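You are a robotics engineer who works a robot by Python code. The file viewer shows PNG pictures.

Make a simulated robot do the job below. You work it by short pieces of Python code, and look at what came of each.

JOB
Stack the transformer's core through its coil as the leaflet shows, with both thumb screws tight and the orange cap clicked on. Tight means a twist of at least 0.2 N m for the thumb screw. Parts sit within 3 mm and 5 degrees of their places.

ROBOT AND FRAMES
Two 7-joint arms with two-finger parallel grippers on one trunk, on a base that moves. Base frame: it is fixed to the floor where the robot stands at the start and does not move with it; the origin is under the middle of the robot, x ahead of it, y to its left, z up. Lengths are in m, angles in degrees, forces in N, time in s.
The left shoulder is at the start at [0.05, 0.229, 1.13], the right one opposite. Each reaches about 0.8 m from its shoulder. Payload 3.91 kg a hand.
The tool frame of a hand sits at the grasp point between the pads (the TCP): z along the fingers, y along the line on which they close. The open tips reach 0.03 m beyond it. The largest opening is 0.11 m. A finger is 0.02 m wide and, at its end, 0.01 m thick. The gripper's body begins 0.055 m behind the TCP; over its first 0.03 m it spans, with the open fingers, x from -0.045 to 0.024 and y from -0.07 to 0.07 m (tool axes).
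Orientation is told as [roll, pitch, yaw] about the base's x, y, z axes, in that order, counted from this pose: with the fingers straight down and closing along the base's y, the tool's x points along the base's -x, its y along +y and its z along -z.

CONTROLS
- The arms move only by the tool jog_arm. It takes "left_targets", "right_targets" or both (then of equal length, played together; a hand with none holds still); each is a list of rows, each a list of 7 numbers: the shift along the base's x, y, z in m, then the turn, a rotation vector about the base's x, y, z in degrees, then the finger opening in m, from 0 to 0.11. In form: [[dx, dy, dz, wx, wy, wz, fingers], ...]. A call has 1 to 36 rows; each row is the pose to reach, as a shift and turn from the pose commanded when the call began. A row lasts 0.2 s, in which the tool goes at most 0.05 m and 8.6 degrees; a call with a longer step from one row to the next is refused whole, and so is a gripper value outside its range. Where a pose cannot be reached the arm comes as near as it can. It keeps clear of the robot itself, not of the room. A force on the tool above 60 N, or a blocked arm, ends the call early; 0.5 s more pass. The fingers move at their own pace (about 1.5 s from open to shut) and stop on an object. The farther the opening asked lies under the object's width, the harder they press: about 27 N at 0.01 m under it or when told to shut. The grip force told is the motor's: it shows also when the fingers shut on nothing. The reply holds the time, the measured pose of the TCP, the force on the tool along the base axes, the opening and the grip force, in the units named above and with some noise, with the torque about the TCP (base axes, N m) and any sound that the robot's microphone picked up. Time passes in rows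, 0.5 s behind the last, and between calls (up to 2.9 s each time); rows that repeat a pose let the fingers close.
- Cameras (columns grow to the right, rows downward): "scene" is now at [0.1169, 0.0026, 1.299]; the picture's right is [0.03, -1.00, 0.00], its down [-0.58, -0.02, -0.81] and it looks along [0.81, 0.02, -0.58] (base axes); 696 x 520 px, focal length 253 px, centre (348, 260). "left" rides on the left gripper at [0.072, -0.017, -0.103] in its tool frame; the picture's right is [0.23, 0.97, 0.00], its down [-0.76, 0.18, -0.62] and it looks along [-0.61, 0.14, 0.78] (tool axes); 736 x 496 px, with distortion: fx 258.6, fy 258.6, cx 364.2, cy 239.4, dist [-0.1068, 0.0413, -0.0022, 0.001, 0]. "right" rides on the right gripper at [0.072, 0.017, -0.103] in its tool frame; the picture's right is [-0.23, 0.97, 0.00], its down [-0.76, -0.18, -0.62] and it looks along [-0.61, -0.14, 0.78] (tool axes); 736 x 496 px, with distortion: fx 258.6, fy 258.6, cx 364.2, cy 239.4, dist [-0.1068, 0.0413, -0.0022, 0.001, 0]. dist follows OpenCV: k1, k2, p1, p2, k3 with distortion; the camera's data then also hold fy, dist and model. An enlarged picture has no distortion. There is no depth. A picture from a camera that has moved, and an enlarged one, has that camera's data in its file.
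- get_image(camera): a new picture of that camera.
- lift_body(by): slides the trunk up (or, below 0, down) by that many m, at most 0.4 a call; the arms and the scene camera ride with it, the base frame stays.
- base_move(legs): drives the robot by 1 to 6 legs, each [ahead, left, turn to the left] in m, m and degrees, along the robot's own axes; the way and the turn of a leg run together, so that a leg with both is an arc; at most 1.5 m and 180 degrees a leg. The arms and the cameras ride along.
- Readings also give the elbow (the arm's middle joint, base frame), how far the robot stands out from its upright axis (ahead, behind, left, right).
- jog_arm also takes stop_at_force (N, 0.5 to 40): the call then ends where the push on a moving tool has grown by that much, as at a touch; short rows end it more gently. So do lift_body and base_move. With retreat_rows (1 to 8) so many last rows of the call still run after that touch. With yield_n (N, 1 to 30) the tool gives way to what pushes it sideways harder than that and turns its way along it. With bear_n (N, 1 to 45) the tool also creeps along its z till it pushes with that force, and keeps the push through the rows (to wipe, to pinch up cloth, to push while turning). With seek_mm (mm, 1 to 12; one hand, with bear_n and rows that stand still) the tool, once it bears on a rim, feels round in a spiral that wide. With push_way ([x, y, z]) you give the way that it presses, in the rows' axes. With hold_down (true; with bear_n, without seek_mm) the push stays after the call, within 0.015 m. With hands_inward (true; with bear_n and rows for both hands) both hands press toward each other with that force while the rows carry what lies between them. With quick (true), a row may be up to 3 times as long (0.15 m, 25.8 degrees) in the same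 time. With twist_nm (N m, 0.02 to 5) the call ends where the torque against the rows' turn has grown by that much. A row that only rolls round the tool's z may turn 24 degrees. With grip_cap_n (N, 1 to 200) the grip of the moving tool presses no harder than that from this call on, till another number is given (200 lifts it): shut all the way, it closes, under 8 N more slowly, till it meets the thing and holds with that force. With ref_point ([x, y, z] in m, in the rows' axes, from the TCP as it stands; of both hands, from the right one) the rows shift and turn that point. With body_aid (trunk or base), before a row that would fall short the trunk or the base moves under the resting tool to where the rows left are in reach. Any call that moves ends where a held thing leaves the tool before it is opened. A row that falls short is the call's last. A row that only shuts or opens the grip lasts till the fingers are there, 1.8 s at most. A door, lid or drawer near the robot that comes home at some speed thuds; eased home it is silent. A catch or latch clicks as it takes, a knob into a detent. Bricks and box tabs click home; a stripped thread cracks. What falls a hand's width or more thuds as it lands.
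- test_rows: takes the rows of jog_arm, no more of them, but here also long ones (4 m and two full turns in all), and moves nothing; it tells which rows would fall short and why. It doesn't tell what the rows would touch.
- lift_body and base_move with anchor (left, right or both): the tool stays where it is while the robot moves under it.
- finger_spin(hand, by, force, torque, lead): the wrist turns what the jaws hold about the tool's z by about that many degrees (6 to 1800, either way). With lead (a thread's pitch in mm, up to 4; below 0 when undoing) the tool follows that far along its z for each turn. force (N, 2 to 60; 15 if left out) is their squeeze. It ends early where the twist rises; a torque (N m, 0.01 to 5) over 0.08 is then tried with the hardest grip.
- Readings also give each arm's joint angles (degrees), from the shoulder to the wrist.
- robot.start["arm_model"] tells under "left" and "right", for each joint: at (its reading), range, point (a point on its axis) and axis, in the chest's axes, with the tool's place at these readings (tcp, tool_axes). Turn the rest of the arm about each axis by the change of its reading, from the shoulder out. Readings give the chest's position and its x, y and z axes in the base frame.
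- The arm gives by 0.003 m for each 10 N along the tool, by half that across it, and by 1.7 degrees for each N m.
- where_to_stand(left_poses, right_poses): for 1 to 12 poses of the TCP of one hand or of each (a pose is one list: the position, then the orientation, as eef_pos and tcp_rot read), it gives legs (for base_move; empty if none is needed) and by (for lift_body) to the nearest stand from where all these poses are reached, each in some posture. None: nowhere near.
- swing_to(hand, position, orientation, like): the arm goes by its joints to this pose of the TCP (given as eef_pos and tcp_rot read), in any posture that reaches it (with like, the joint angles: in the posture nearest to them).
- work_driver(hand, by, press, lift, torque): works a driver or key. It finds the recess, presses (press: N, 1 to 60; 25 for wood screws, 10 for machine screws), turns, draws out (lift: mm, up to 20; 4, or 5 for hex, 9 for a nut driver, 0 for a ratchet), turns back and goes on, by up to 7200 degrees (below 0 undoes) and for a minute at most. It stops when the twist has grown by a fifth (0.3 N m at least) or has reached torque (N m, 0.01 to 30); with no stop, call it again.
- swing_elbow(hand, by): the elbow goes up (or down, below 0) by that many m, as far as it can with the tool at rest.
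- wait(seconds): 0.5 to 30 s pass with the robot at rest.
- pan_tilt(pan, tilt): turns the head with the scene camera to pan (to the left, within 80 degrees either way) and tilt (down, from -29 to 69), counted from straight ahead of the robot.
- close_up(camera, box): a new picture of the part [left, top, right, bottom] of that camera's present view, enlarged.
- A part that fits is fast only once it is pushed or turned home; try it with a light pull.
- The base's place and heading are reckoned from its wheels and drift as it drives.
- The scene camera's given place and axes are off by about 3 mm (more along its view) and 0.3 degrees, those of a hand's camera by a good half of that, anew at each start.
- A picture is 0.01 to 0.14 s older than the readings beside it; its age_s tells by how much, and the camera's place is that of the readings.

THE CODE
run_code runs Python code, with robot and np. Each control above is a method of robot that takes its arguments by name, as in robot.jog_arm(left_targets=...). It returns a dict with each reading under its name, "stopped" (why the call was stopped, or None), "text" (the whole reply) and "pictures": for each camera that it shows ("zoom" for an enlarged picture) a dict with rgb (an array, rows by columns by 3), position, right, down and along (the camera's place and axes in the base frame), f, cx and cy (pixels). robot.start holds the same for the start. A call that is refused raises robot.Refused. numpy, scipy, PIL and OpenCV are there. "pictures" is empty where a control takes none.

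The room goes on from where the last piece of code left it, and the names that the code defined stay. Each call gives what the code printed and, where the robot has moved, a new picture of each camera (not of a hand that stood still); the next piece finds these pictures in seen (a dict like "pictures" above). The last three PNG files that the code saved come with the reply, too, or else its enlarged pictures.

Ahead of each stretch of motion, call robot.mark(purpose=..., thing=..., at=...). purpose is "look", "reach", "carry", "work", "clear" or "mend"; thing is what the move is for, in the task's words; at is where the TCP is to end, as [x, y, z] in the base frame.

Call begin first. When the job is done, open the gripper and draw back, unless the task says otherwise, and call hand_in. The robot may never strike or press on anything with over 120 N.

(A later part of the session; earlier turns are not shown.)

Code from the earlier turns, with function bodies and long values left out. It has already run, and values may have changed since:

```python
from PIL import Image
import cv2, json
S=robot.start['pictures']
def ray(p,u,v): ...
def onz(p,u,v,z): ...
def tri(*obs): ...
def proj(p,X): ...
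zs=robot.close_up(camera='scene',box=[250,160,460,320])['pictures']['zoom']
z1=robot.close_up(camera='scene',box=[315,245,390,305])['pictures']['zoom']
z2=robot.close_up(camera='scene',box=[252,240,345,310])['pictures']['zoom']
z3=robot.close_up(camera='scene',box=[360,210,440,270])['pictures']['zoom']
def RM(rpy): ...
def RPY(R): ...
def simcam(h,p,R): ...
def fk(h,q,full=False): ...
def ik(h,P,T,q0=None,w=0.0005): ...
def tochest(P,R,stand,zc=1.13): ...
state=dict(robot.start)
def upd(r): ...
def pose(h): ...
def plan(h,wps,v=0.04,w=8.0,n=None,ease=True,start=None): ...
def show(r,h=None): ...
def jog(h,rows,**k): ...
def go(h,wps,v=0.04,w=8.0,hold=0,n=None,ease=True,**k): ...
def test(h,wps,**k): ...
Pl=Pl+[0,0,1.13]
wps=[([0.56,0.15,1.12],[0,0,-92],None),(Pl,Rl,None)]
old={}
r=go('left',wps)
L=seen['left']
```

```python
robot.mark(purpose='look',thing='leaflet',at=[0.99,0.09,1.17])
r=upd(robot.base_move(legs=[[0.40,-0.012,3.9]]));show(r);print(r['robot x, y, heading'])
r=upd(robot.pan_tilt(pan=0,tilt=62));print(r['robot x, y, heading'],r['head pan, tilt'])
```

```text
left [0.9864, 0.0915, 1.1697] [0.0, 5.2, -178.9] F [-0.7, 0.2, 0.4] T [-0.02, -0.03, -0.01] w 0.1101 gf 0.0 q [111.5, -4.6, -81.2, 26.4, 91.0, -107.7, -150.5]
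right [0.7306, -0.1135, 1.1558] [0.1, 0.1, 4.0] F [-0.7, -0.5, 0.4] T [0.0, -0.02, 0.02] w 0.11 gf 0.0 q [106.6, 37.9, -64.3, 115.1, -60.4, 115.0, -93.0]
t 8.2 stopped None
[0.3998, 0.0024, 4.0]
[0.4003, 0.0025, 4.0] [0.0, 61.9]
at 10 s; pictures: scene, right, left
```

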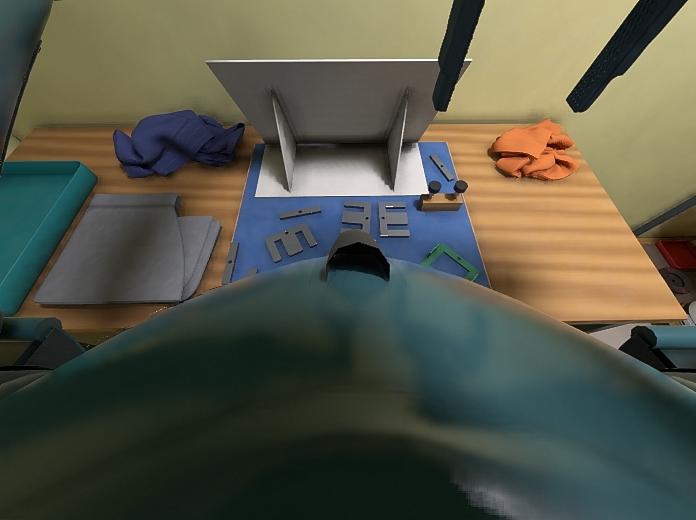

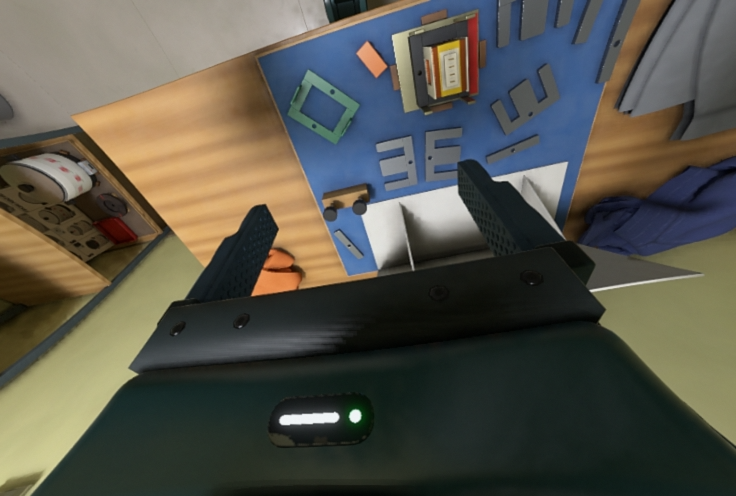

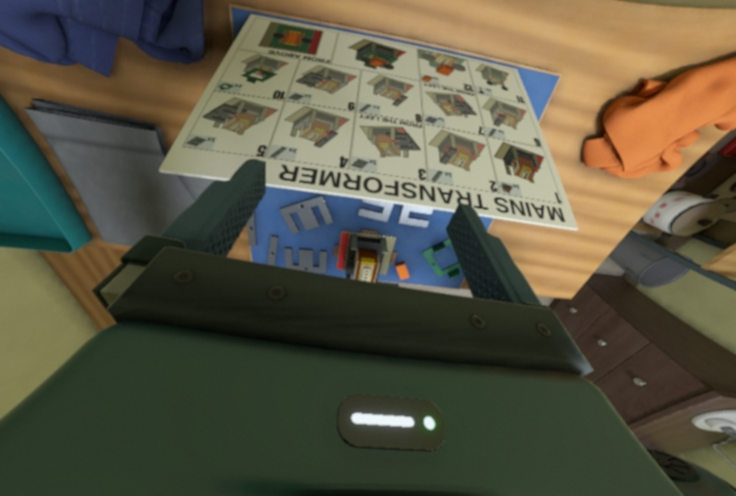

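```python
print({a:b for a,b in seen['scene'].items() if a!='rgb'})
old['s62']=seen['scene'];old['r1']=seen['right'];L=seen['left'];old['Lleaf']=L
# leaflet corners as seen (title top-left is at image right-bottom)
cs=dict(TL=(577,229),TR=(160,172),BL=(521,70),BR=(250,14))
BL=onz(L,*cs['BL'],0.795);BR=onz(L,*cs['BR'],0.795)
s=old['s62']
TL,e1=tri((L,*cs['TL']),(s,472,59));TR,e2=tri((L,*cs['TR']),(s,206,61))
print(BL,BR,TL,TR,e1,e2)
tiles=[]
for y0 in (5,80,155):
    for x0 in (150,260,370,470):
        tiles.append(robot.close_up(camera='left',box=[x0,y0,x0+123,y0+83])['pictures']['zoom'])
def mosaic(tiles,O,U,V,W,H):
    uu,vv=np.meshgrid(np.linspace(0,1,W),np.linspace(0,1,H));X=O+uu.reshape(-1,1)*U+vv.reshape(-1,1)*V
    acc=np.zeros((H,W,3));wt=np.zeros((H,W))
    for t in tiles:
        px=proj(t,X).reshape(H,W,2).astype(np.float32);h,w=t['rgb'].shape[:2]
        m=np.clip(np.minimum(np.minimum(px[...,0],w-1-px[...,0]),np.minimum(px[...,1],h-1-px[...,1])),0,30)**2
        acc+=cv2.remap(t['rgb'],px[...,0],px[...,1],cv2.INTER_CUBIC)*m[...,None];wt+=m
    return (acc/np.maximum(wt,1e-6)[...,None]).clip(0,255).astype(np.uint8)
U=TR-TL;V=(BL+BR-TL-TR)/2
im=mosaic(tiles,TL-0.01*U-0.01*V,U*1.02,V*1.02,2400,1620)
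Image.fromarray(im).resize((1400,945),Image.LANCZOS).save('leaf.png')
Image.fromarray(im[:1150,:1450]).save('leaf_a.png');Image.fromarray(im[:1150,950:]).save('leaf_b.png')
```

```text
{'position': array([0.4923, 0.0084, 1.2621]), 'right': array([ 0.0726, -0.9974,  0.    ]), 'down': array([-0.8798, -0.0641, -0.471 ]), 'along': array([ 0.4698,  0.0342, -0.8821]), 'f': 252.6, 'cx': 348.0, 'cy': 260.0, 'age_s': 0.073}
[ 1.1282 -0.1456  0.795 ] [1.0896 0.2856 0.795 ] [ 0.9765 -0.1528  1.0568] [0.9395 0.2667 1.0592] [0.0019, 0.0019] [0.0013, 0.0013]
at 10 s; pictures: leaf.png, leaf_a.png, leaf_b.png
```

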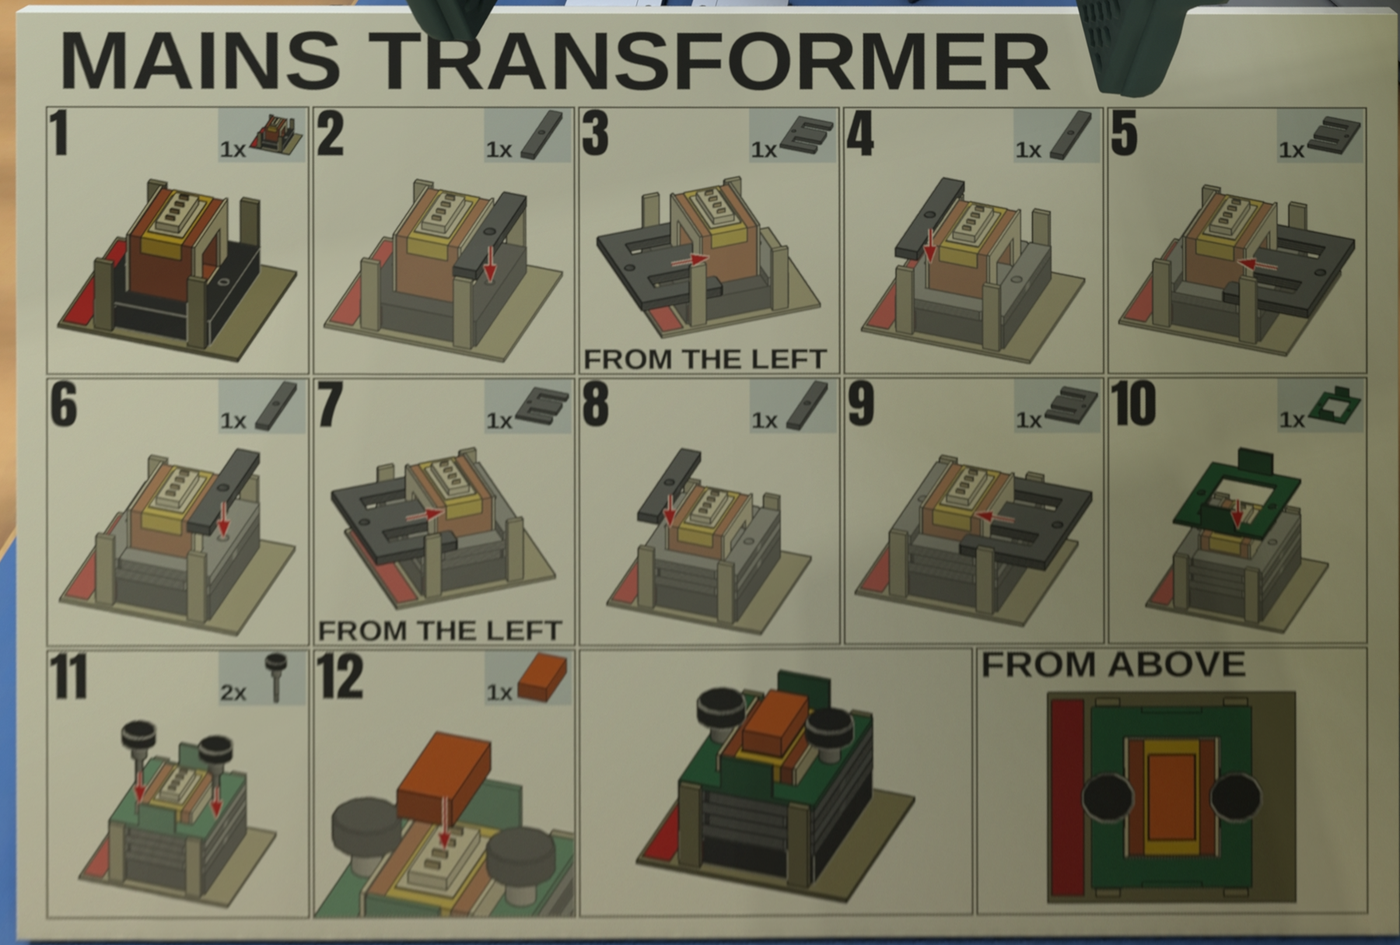

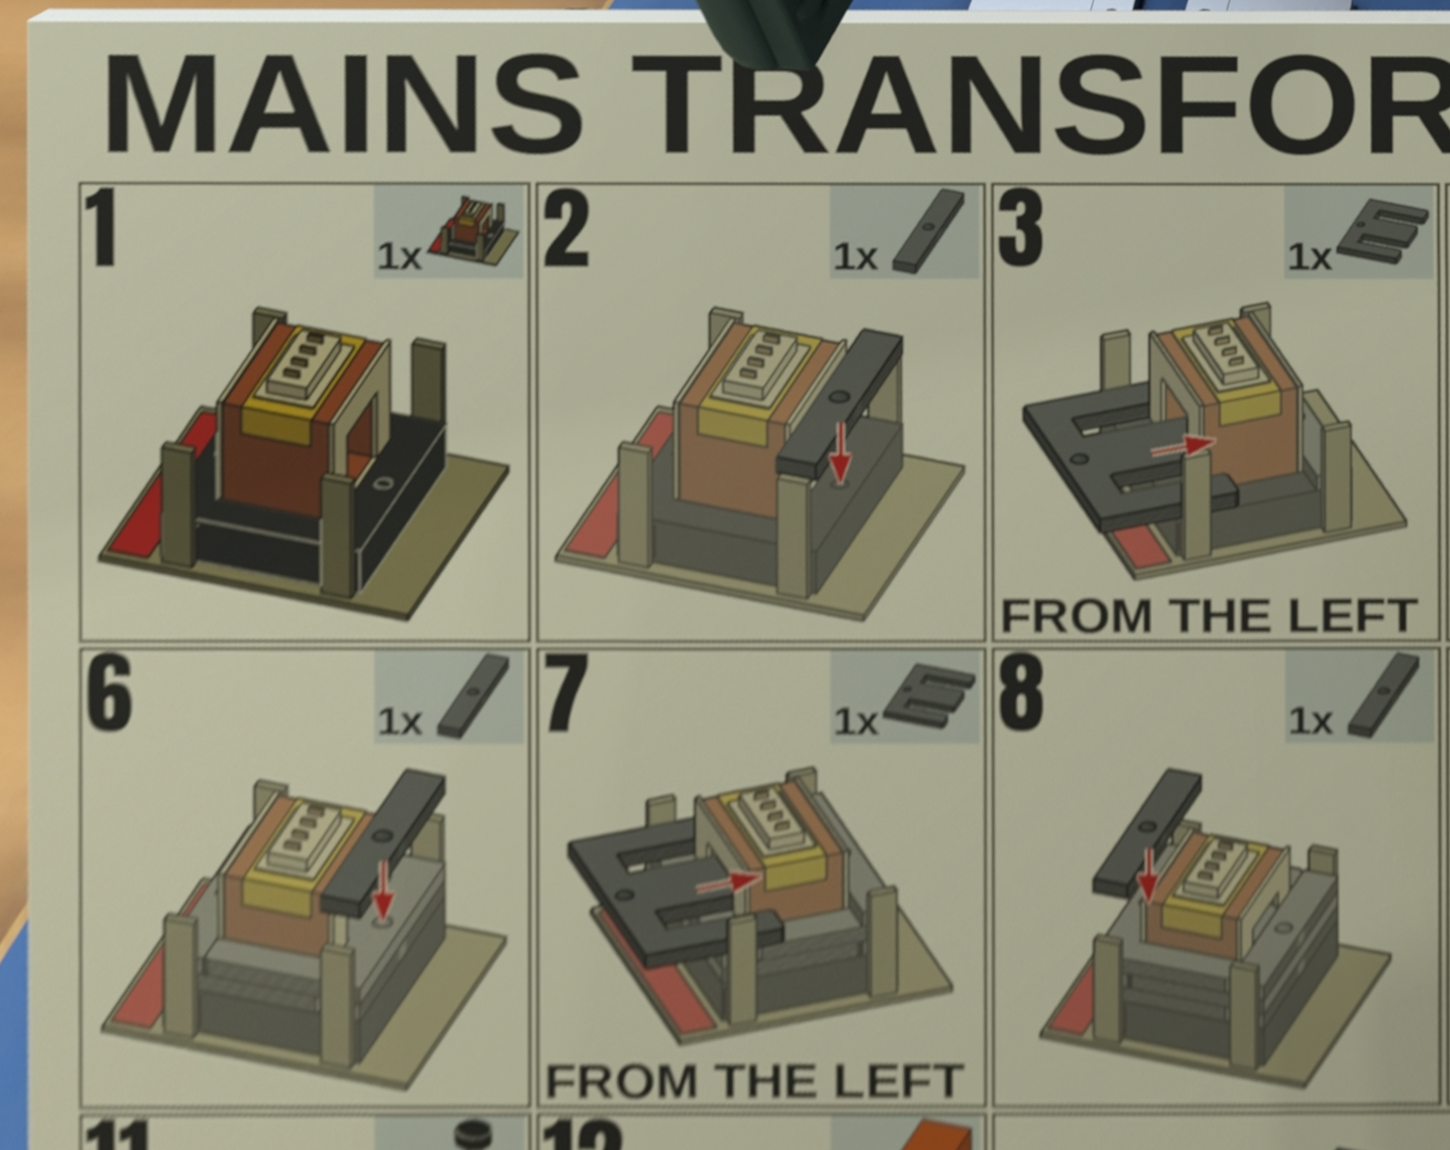

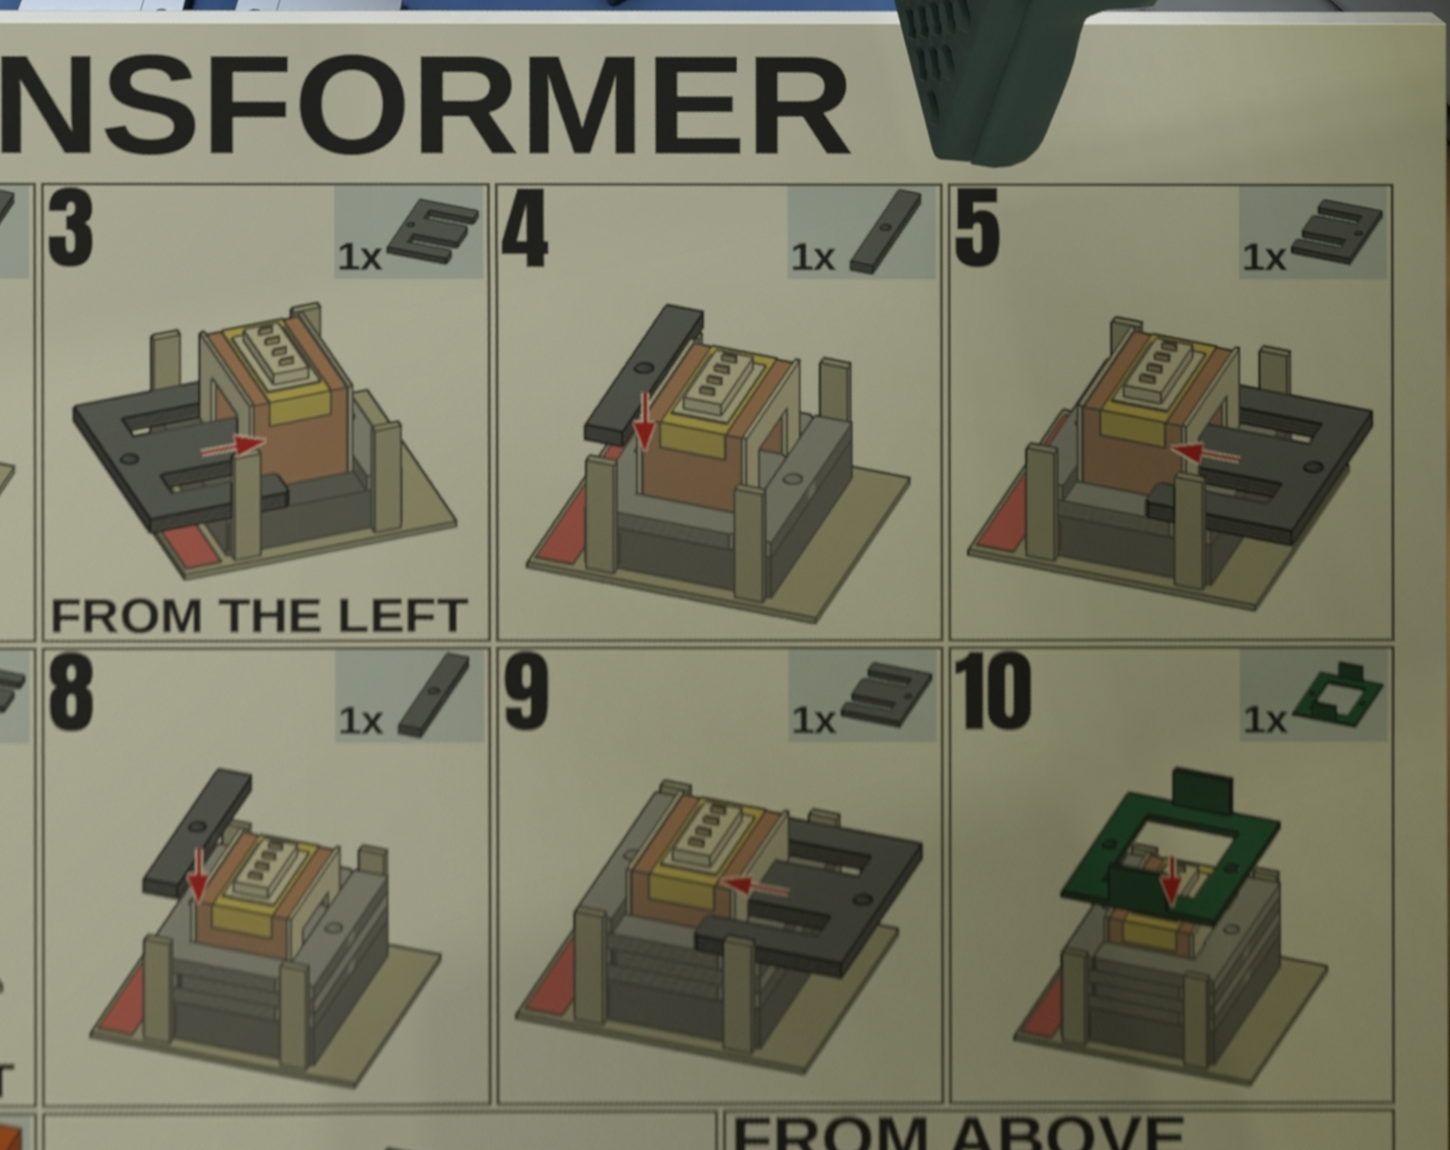

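```python
Image.fromarray(im[1080:,:1300]).save('leaf_c.png');Image.fromarray(im[1080:,1000:]).save('leaf_d.png')
def zoom(cam,box): return robot.close_up(camera=cam,box=[int(round(b)) for b in box])['pictures']['zoom']
def zoomat(cam,X,w=123,pic=None):
    p=pic or robot.get_image(camera=cam)['pictures'][cam];H,W=p['rgb'].shape[:2];h=w*H/W
    u,v=proj(p,X)[0];u=np.clip(u,w/2,W-w/2);v=np.clip(v,h/2,H-h/2)
    return zoom(cam,[u-w/2,v-h/2,u+w/2,v+h/2])
def save(p,name,k=1.5):
    a=p['rgb'] if isinstance(p,dict) else p
    Image.fromarray(cv2.resize(a,None,fx=k,fy=k,interpolation=cv2.INTER_CUBIC)).save(name)
old['rfix']=zoom('right',[360,5,520,118])
old['lfix']=zoom('left',[315,215,415,285])
a=np.vstack([cv2.resize(old['rfix']['rgb'],(1104,744)),cv2.resize(old['lfix']['rgb'],(1104,744))]);Image.fromarray(a).save('fx.png')
print(old['rfix']['rgb'].shape,old['lfix']['rgb'].shape)
```

```text
(499, 736, 3) (499, 736, 3)
at 10 s; pictures: leaf_c.png, leaf_d.png, fx.png
```

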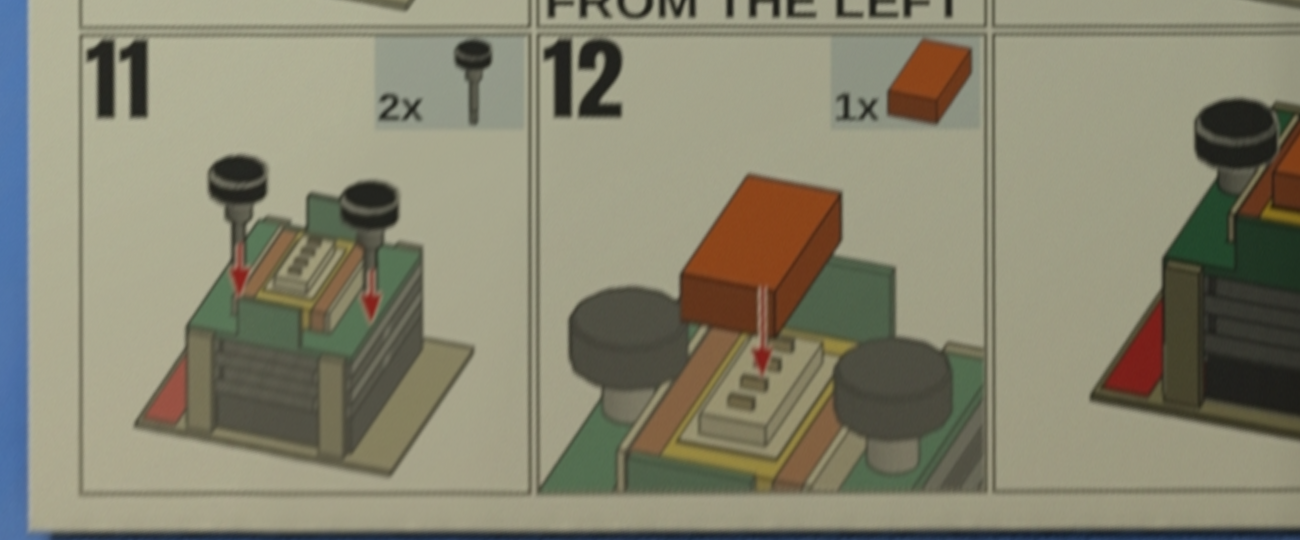

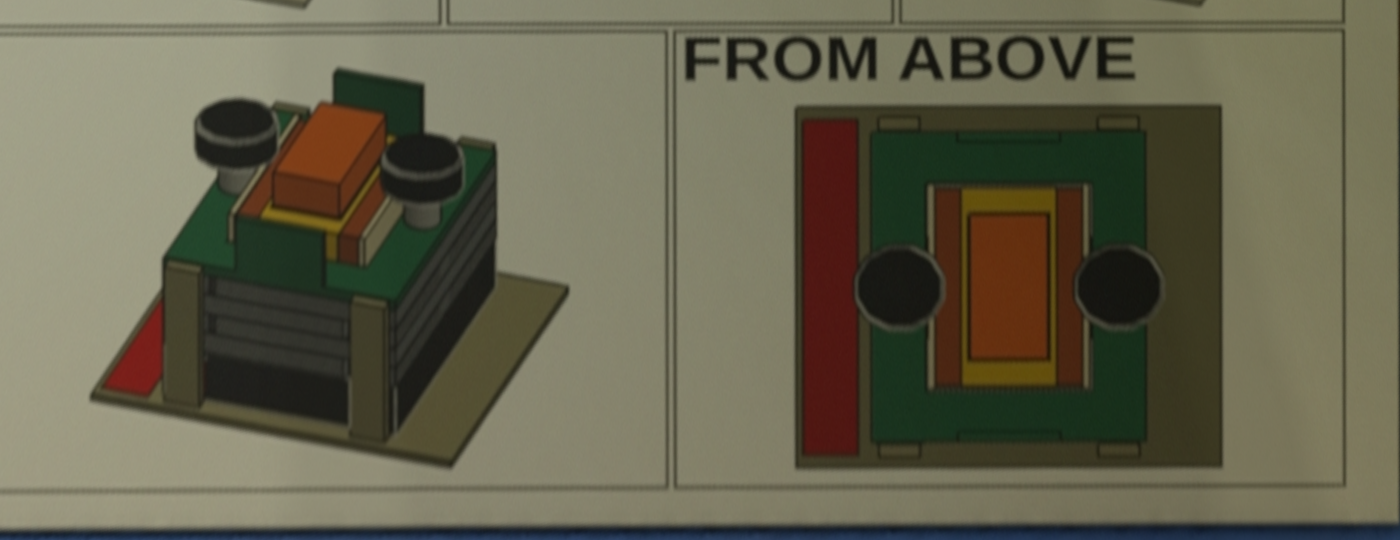

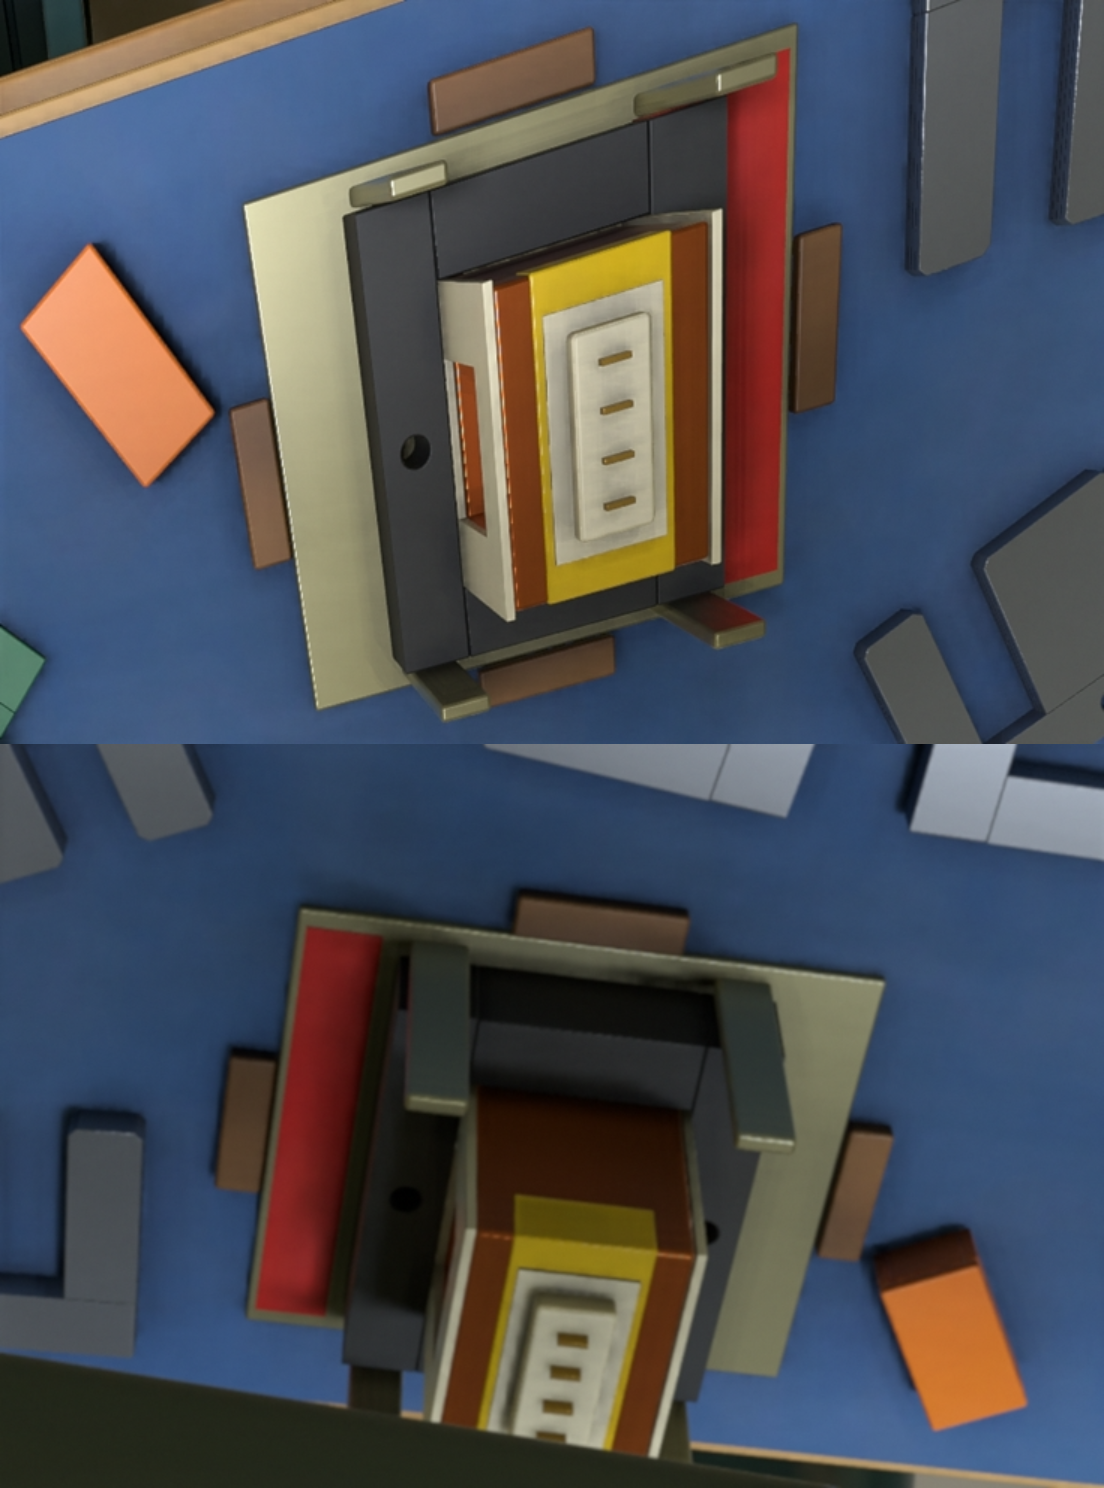

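```python
robot.mark(purpose='look',thing='coil',at=[0.99,0.09,1.17])
r=upd(robot.pan_tilt(pan=0,tilt=35))
sc=robot.get_image(camera='scene')['pictures']['scene'];old['s1']=sc
print({a:b for a,b in sc.items() if a!='rgb'})
old['sfix']=zoomat('scene',[0.69,-0.005,0.82],116,sc);save(old['sfix'],'a.png')
```

```text
{'position': array([0.5158, 0.0101, 1.2986]), 'right': array([ 0.0726, -0.9974,  0.    ]), 'down': array([-0.572 , -0.0417, -0.8192]), 'along': array([ 0.817 ,  0.0595, -0.5735]), 'f': 252.6, 'cx': 348.0, 'cy': 260.0, 'age_s': 0.086}
at 11 s; pictures: scene, a.png
```

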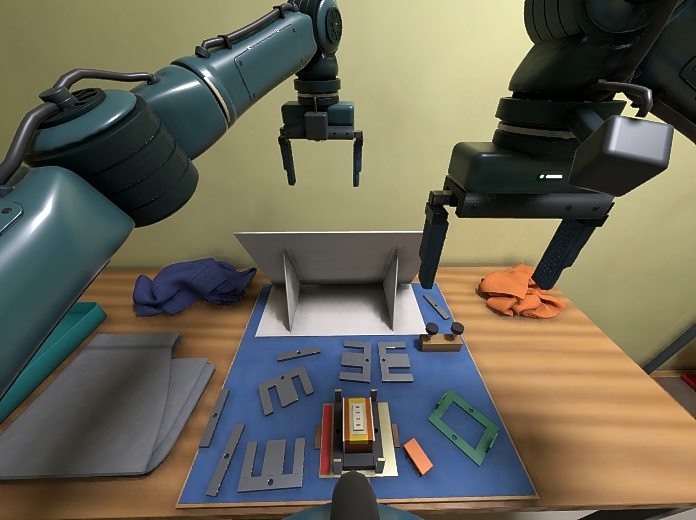

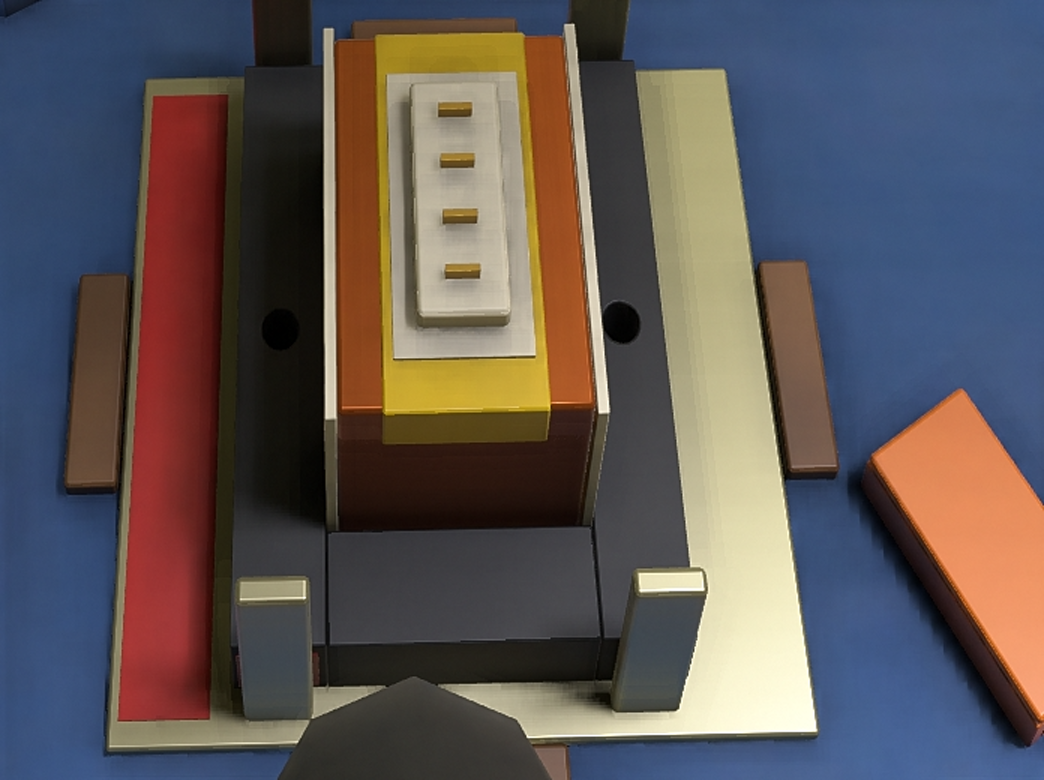

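```python
def sp(p,u,v,k=1.5,kv=None): return (p,(u+0.5)/k-0.5,(v+0.5)/(kv or k)-0.5)
Sx=lambda u,v:sp(old['sfix'],u,v);Rx=lambda u,v:sp(old['rfix'],u,v,1.5,744/499);Lx=lambda u,v:sp(old['lfix'],u,v-744,1.5,744/499)
F1={
'pNR':[Sx(817,733),Rx(245,205),Lx(777,1375)],
'pNL':[Sx(108,746),Rx(796,25),Lx(249,1314)],
'pFL':[Sx(146,79),Rx(782,583),Lx(301,910)],
'pFR':[Sx(724,69),Rx(318,708),Lx(884,980)],
'holeR':[Sx(621,321),Rx(415,451)],
'holeL':[Sx(280,329),Lx(405,1198)],
'bedFR':[Sx(635,61),Rx(404,671)],
'seamNR':[Sx(599,638),Rx(429,193)],
'seamNL':[Sx(328,643),Rx(650,121)],
'postNR':[Sx(671,581),Rx(417,179)],
'postNL':[Sx(273,590),Rx(747,70)],
'postFR':[Rx(465,708),Lx(765,1144)],
'postFL':[Rx(740,635),Lx(437,1105)],
'padNR':[Sx(535,355),Rx(543,316)],
'padNL':[Sx(394,358),Rx(663,280)],
'padFL':[Sx(387,74),Rx(666,535),Lx(519,1270)],
'padFR':[Sx(516,72),Rx(557,564),Lx(641,1283)],
'tbNR':[Sx(511,314),Rx(569,333)],
'tbNL':[Sx(418,316),Rx(651,311)],
'tbFL':[Sx(411,84),Rx(654,522)],
'tbFR':[Sx(497,83),Rx(577,541)],
'flNR':[Sx(609,412),Rx(483,281)],
'flNL':[Sx(324,418),Rx(722,209)],
'flFR':[Sx(575,25),Rx(506,621)],
'flFL':[Sx(324,29),Rx(722,562)],
}
P1={}
for k,o in F1.items():
    P1[k],e=tri(*o);print(k,P1[k],e)
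A=old['z1'];B=old['ltop']
F0={'pNR':[(A,540,426),(B,485,418)],'pNL':[(A,166,438),(B,167,386)],'pFR':[(A,496,218),(B,559,31)],'holeL':[(A,249,278),(B,264,205)],
'postNL':[(A,255,293),(B,253,383)],'postNR':[(A,456,286),(B,440,403)],'padNL':[(A,312,208),(B,329,290)],'padNR':[(A,387,205),(B,404,295)],'padFR':[(A,374,122),(B,432,104)],'seamNL':[(A,282,372),(B,273,373)],'seamNR':[(A,425,367),(B,402,387)]}
for k,o in F0.items():
    X,e=tri(*o);print('0',k,X,e,X-P1[k])
```

```text
pNR [ 0.6533 -0.0582  0.7911] [0.0014, 0.0026, 0.002]
pNL [0.6424 0.0655 0.7898] [0.0009, 0.0023, 0.0021]
pFL [0.7536 0.0757 0.7913] [0.0008, 0.0024, 0.0022]
pFR [ 0.7648 -0.0479  0.7911] [0.001, 0.0019, 0.0018]
holeR [ 0.7085 -0.0241  0.8059] [0.0005, 0.0005]
holeL [0.6993 0.0416 0.8124] [0.0012, 0.0012]
bedFR [ 0.7572 -0.028   0.8062] [0.0004, 0.0004]
seamNR [ 0.6598 -0.0195  0.8026] [0.0007, 0.0007]
seamNL [0.655  0.028  0.8054] [0.0009, 0.0009]
postNR [ 0.657  -0.029   0.8415] [0.0007, 0.0007]
postNL [0.6507 0.0361 0.8425] [0.0005, 0.0005]
postFR [ 0.7575 -0.0186  0.8497] [0.002, 0.002]
postFL [0.7519 0.0456 0.8495] [0.0021, 0.0021]
padNR [ 0.6833 -0.0058  0.8545] [0.0007, 0.0007]
padNL [0.6811 0.0184 0.8547] [0.0007, 0.0007]
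padFL [0.7252 0.0226 0.8611] [0.0011, 0.0024, 0.0023]
padFR [ 0.7273 -0.0013  0.8611] [0.001, 0.0021, 0.0021]
tbNR [ 0.6869 -0.0016  0.8603] [0.0004, 0.0004]
tbNL [0.6856 0.0146 0.8605] [0.0007, 0.0007]
tbFL [0.7238 0.018  0.8604] [0.0008, 0.0008]
tbFR [0.7251 0.0018 0.8598] [0.0004, 0.0004]
flNR [ 0.6755 -0.0183  0.8552] [0.0006, 0.0006]
flNL [0.6715 0.0295 0.8542] [0.0006, 0.0006]
flFR [ 0.7394 -0.0127  0.855 ] [0.0007, 0.0007]
flFL [0.7349 0.0352 0.8556] [0.0008, 0.0008]
0 pNR [ 0.6573 -0.0588  0.7894] [0.0003, 0.0003] [ 0.004  -0.0006 -0.0017]
0 pNL [0.6463 0.066  0.791 ] [0.0003, 0.0003] [0.0039 0.0006 0.0011]
0 pFR [ 0.7689 -0.0483  0.7904] [0.0005, 0.0005] [ 0.0041 -0.0004 -0.0008]
0 holeL [0.7044 0.0411 0.8123] [0.0004, 0.0004] [ 0.0051 -0.0005 -0.    ]
0 postNL [0.6537 0.0364 0.8481] [0.0008, 0.0008] [0.003  0.0003 0.0056]
0 postNR [ 0.6591 -0.028   0.848 ] [0.0007, 0.0007] [0.0021 0.001  0.0065]
0 padNL [0.6825 0.0186 0.8606] [0.0004, 0.0004] [0.0014 0.0002 0.0059]
0 padNR [ 0.6855 -0.0057  0.86  ] [0.0006, 0.0006] [0.0022 0.0001 0.0055]
0 padFR [ 0.7314 -0.0012  0.8606] [0.0006, 0.0006] [ 0.0041  0.0001 -0.0005]
0 seamNL [0.6576 0.0279 0.8111] [0.0005, 0.0005] [ 0.0025 -0.0001  0.0057]
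0 seamNR [ 0.6615 -0.0198  0.8111] [0.0002, 0.0002] [ 0.0017 -0.0003  0.0085]
at 11 s; pictures: none, as the robot has not moved
```

```python
a=zoom('scene',[400,170,600,310]);save(a,'a.png');old['fingR']=a
b=zoom('scene',[265,85,385,195]);save(b,'b.png');old['fingL']=b
c=zoom('right',[180,150,330,310]);d=zoom('right',[440,140,590,300])
Image.fromarray(np.hstack([c['rgb'],d['rgb']])).save('c.png');print(c['rgb'].shape)
```

```text
(499, 736, 3)
at 11 s; pictures: a.png, b.png, c.png
```

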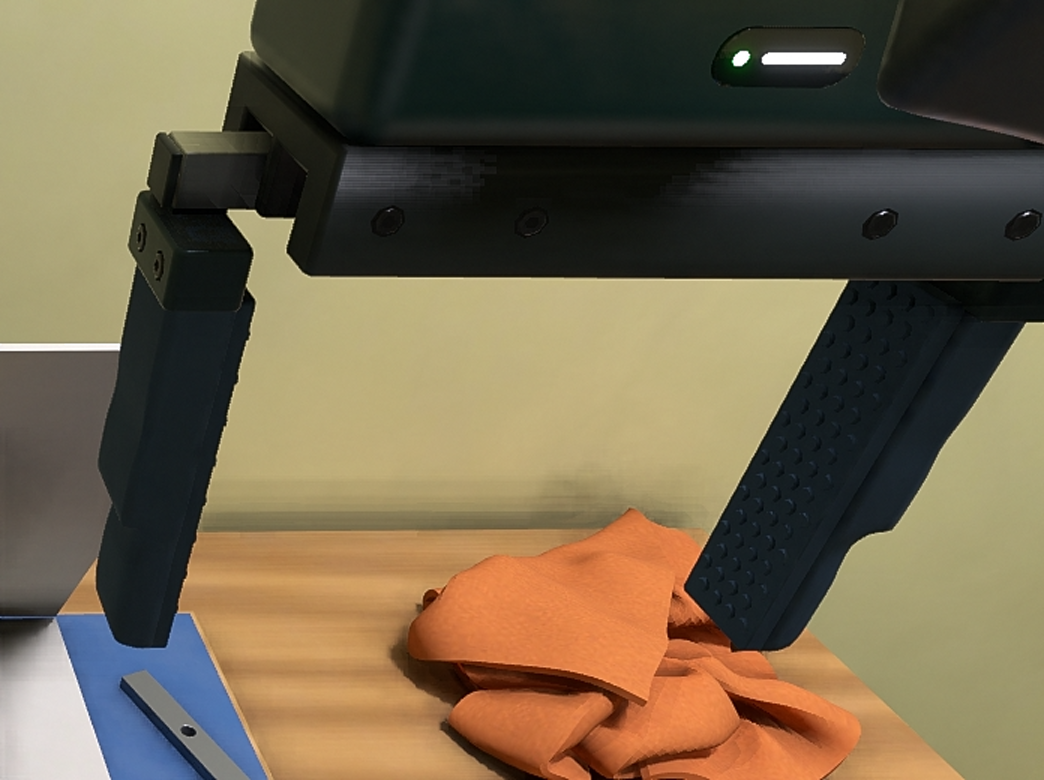

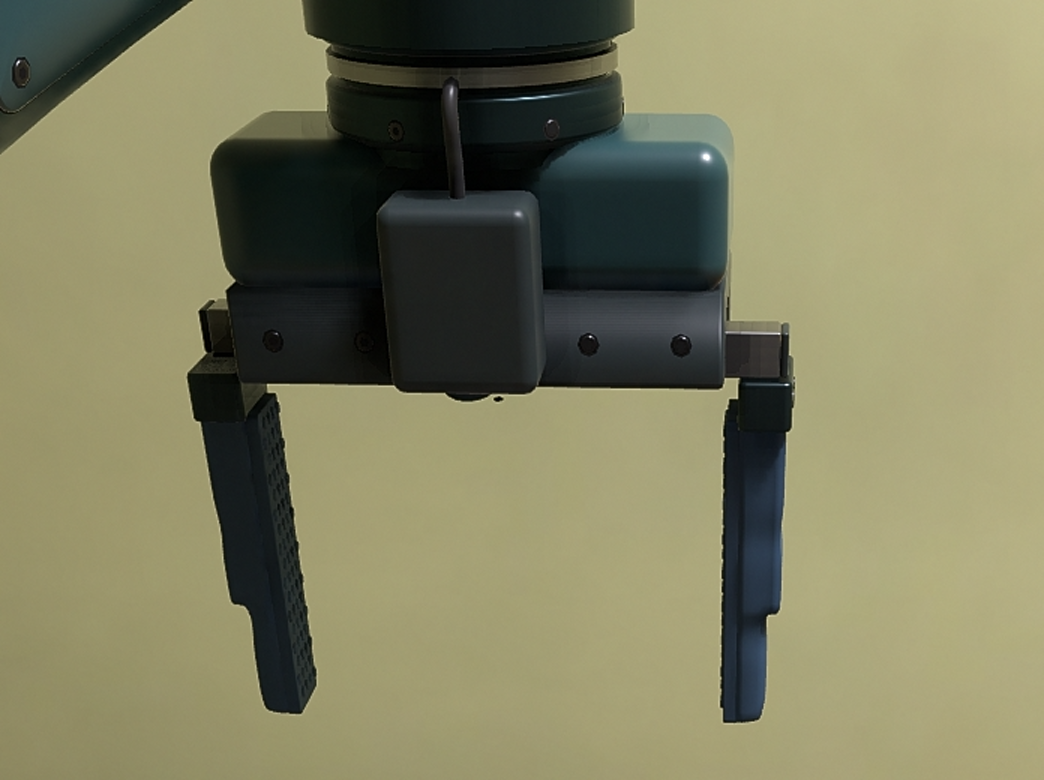

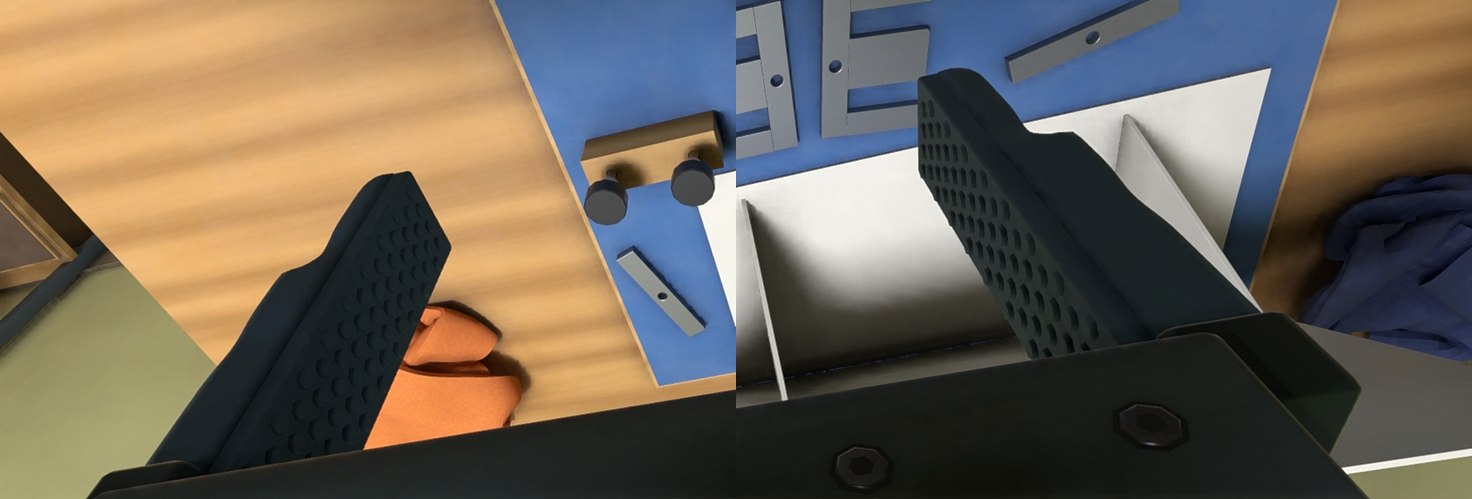

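```python
for i in range(4):
    r=robot.get_image(camera='right');print(r.keys() if i==0 else '')
    p=r['pictures']['right'];print(r.get('right_eef_pos'),r.get('right_tcp_rot'),p['position'],p['along'],p['right'])
print(r['text'])
print(state['right_eef_pos'],state['right_tcp_rot'],state['left_eef_pos'],state['left_tcp_rot'])
for h,pic in(('right',p),('left',robot.get_image(camera='left')['pictures']['left'])):
    P,R=pose(h);print(h,R.T@(pic['position']-P),R.T@pic['along'],R.T@pic['right'])
```

```text
dict_keys(['stopped', 'text', 'taken', 'pictures'])
None None [ 0.6584 -0.1019  1.2575] [ 0.6161 -0.0961 -0.7818] [0.1578 0.9875 0.0029]

None None [ 0.6584 -0.1019  1.2575] [ 0.6161 -0.0961 -0.7818] [0.1578 0.9875 0.0029]

None None [ 0.6584 -0.1019  1.2575] [ 0.6161 -0.0961 -0.7818] [0.1578 0.9875 0.0029]

None None [ 0.6584 -0.1019  1.2575] [ 0.6161 -0.0961 -0.7818] [0.1578 0.9875 0.0029]
taken
[0.7314, -0.1147, 1.157] [0.1, 0.1, 4.0] [0.989, 0.0922, 1.1694] [0.0, 5.2, -178.8]
right [ 0.0721  0.018  -0.1003] [-0.6093 -0.1402  0.7805] [-0.2263  0.9741 -0.0016]
left [ 0.0728 -0.0179 -0.1034] [-0.607   0.1405  0.7821] [0.2268 0.9739 0.0011]
at 11 s; pictures: none, as the robot has not moved
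```

```python
def orth(M):
    u,_,vt=np.linalg.svd(M);return u@vt
NOM={}
for h,s in(('left',1),('right',-1)):
    al=np.array([-0.608,0.141*s,0.7814]);al/=np.linalg.norm(al);ri=np.array([0.2259*s,0.9741,0]);ri/=np.linalg.norm(ri)
    NOM[h]=(np.array([0.072,-0.0167*s,-0.103]),orth(np.c_[ri,np.cross(al,ri),al]))
def camR(p): return orth(np.c_[p['right'],p['down'],p['along']])
def tcp_of(h,p):
    R=camR(p)@NOM[h][1].T;return np.array(p['position'])-R@NOM[h][0],R
def draw(p,segs,k=1.5,col=(255,0,255),img=None):
    a=img if img is not None else cv2.resize(p['rgb'],None,fx=k,fy=k,interpolation=cv2.INTER_CUBIC)
    for s in segs:
        px=(proj(p,np.array(s))+0.5)*k-0.5
        if np.abs(px).max()>1e5: continue
        cv2.polylines(a,[(px*16).round().astype(np.int32)],False,col,1,cv2.LINE_AA,4)
    return a
def fingersegs(P,R,w):
    out=[]
    for s in(1,-1):
        y=s*w/2;out.append([P+R@np.array(x) for x in[(0.01,y,-0.03),(0.01,y,0.03),(-0.01,y,0.03),(-0.01,y,-0.03)]])
        out.append([P+R@np.array(x) for x in[(0.01,y,0.03),(0.01,y+s*0.01,0.03)]])
    return out
ims=[];FZ={}
for h in('right','left'):
    pic=robot.get_image(camera=h)['pictures'][h];P,R=tcp_of(h,pic);print(h,P,RPY(R));row=[]
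    for s in(1,-1):
        z=zoomat(h,P+R@[0,s*0.055,0.025],110,pic);FZ[h,s]=z;row.append(draw(z,fingersegs(P,R,0.11),1))
        print(h,s,proj(z,[P+R@[0.01,s*0.055,0.03],P+R@[-0.01,s*0.055,0.03]]))
    ims.append(np.hstack(row))
Image.fromarray(np.vstack(ims)).save('a.png')
```

```text
right [ 0.7314 -0.1133  1.1544] [0.1716 0.0025 3.9796]
right 1 [[337.7653 120.2124]
 [337.0802 329.7147]]
right -1 [[347.138  131.2563]
 [437.7699 303.352 ]]
left [0.9898 0.0935 1.1698] [  -0.0722    5.2556 -178.7483]
left 1 [[393.6164 130.2713]
 [302.5517 303.2308]]
left -1 [[396.3725 121.6255]
 [397.0603 329.9883]]
at 11 s; pictures: a.png
```

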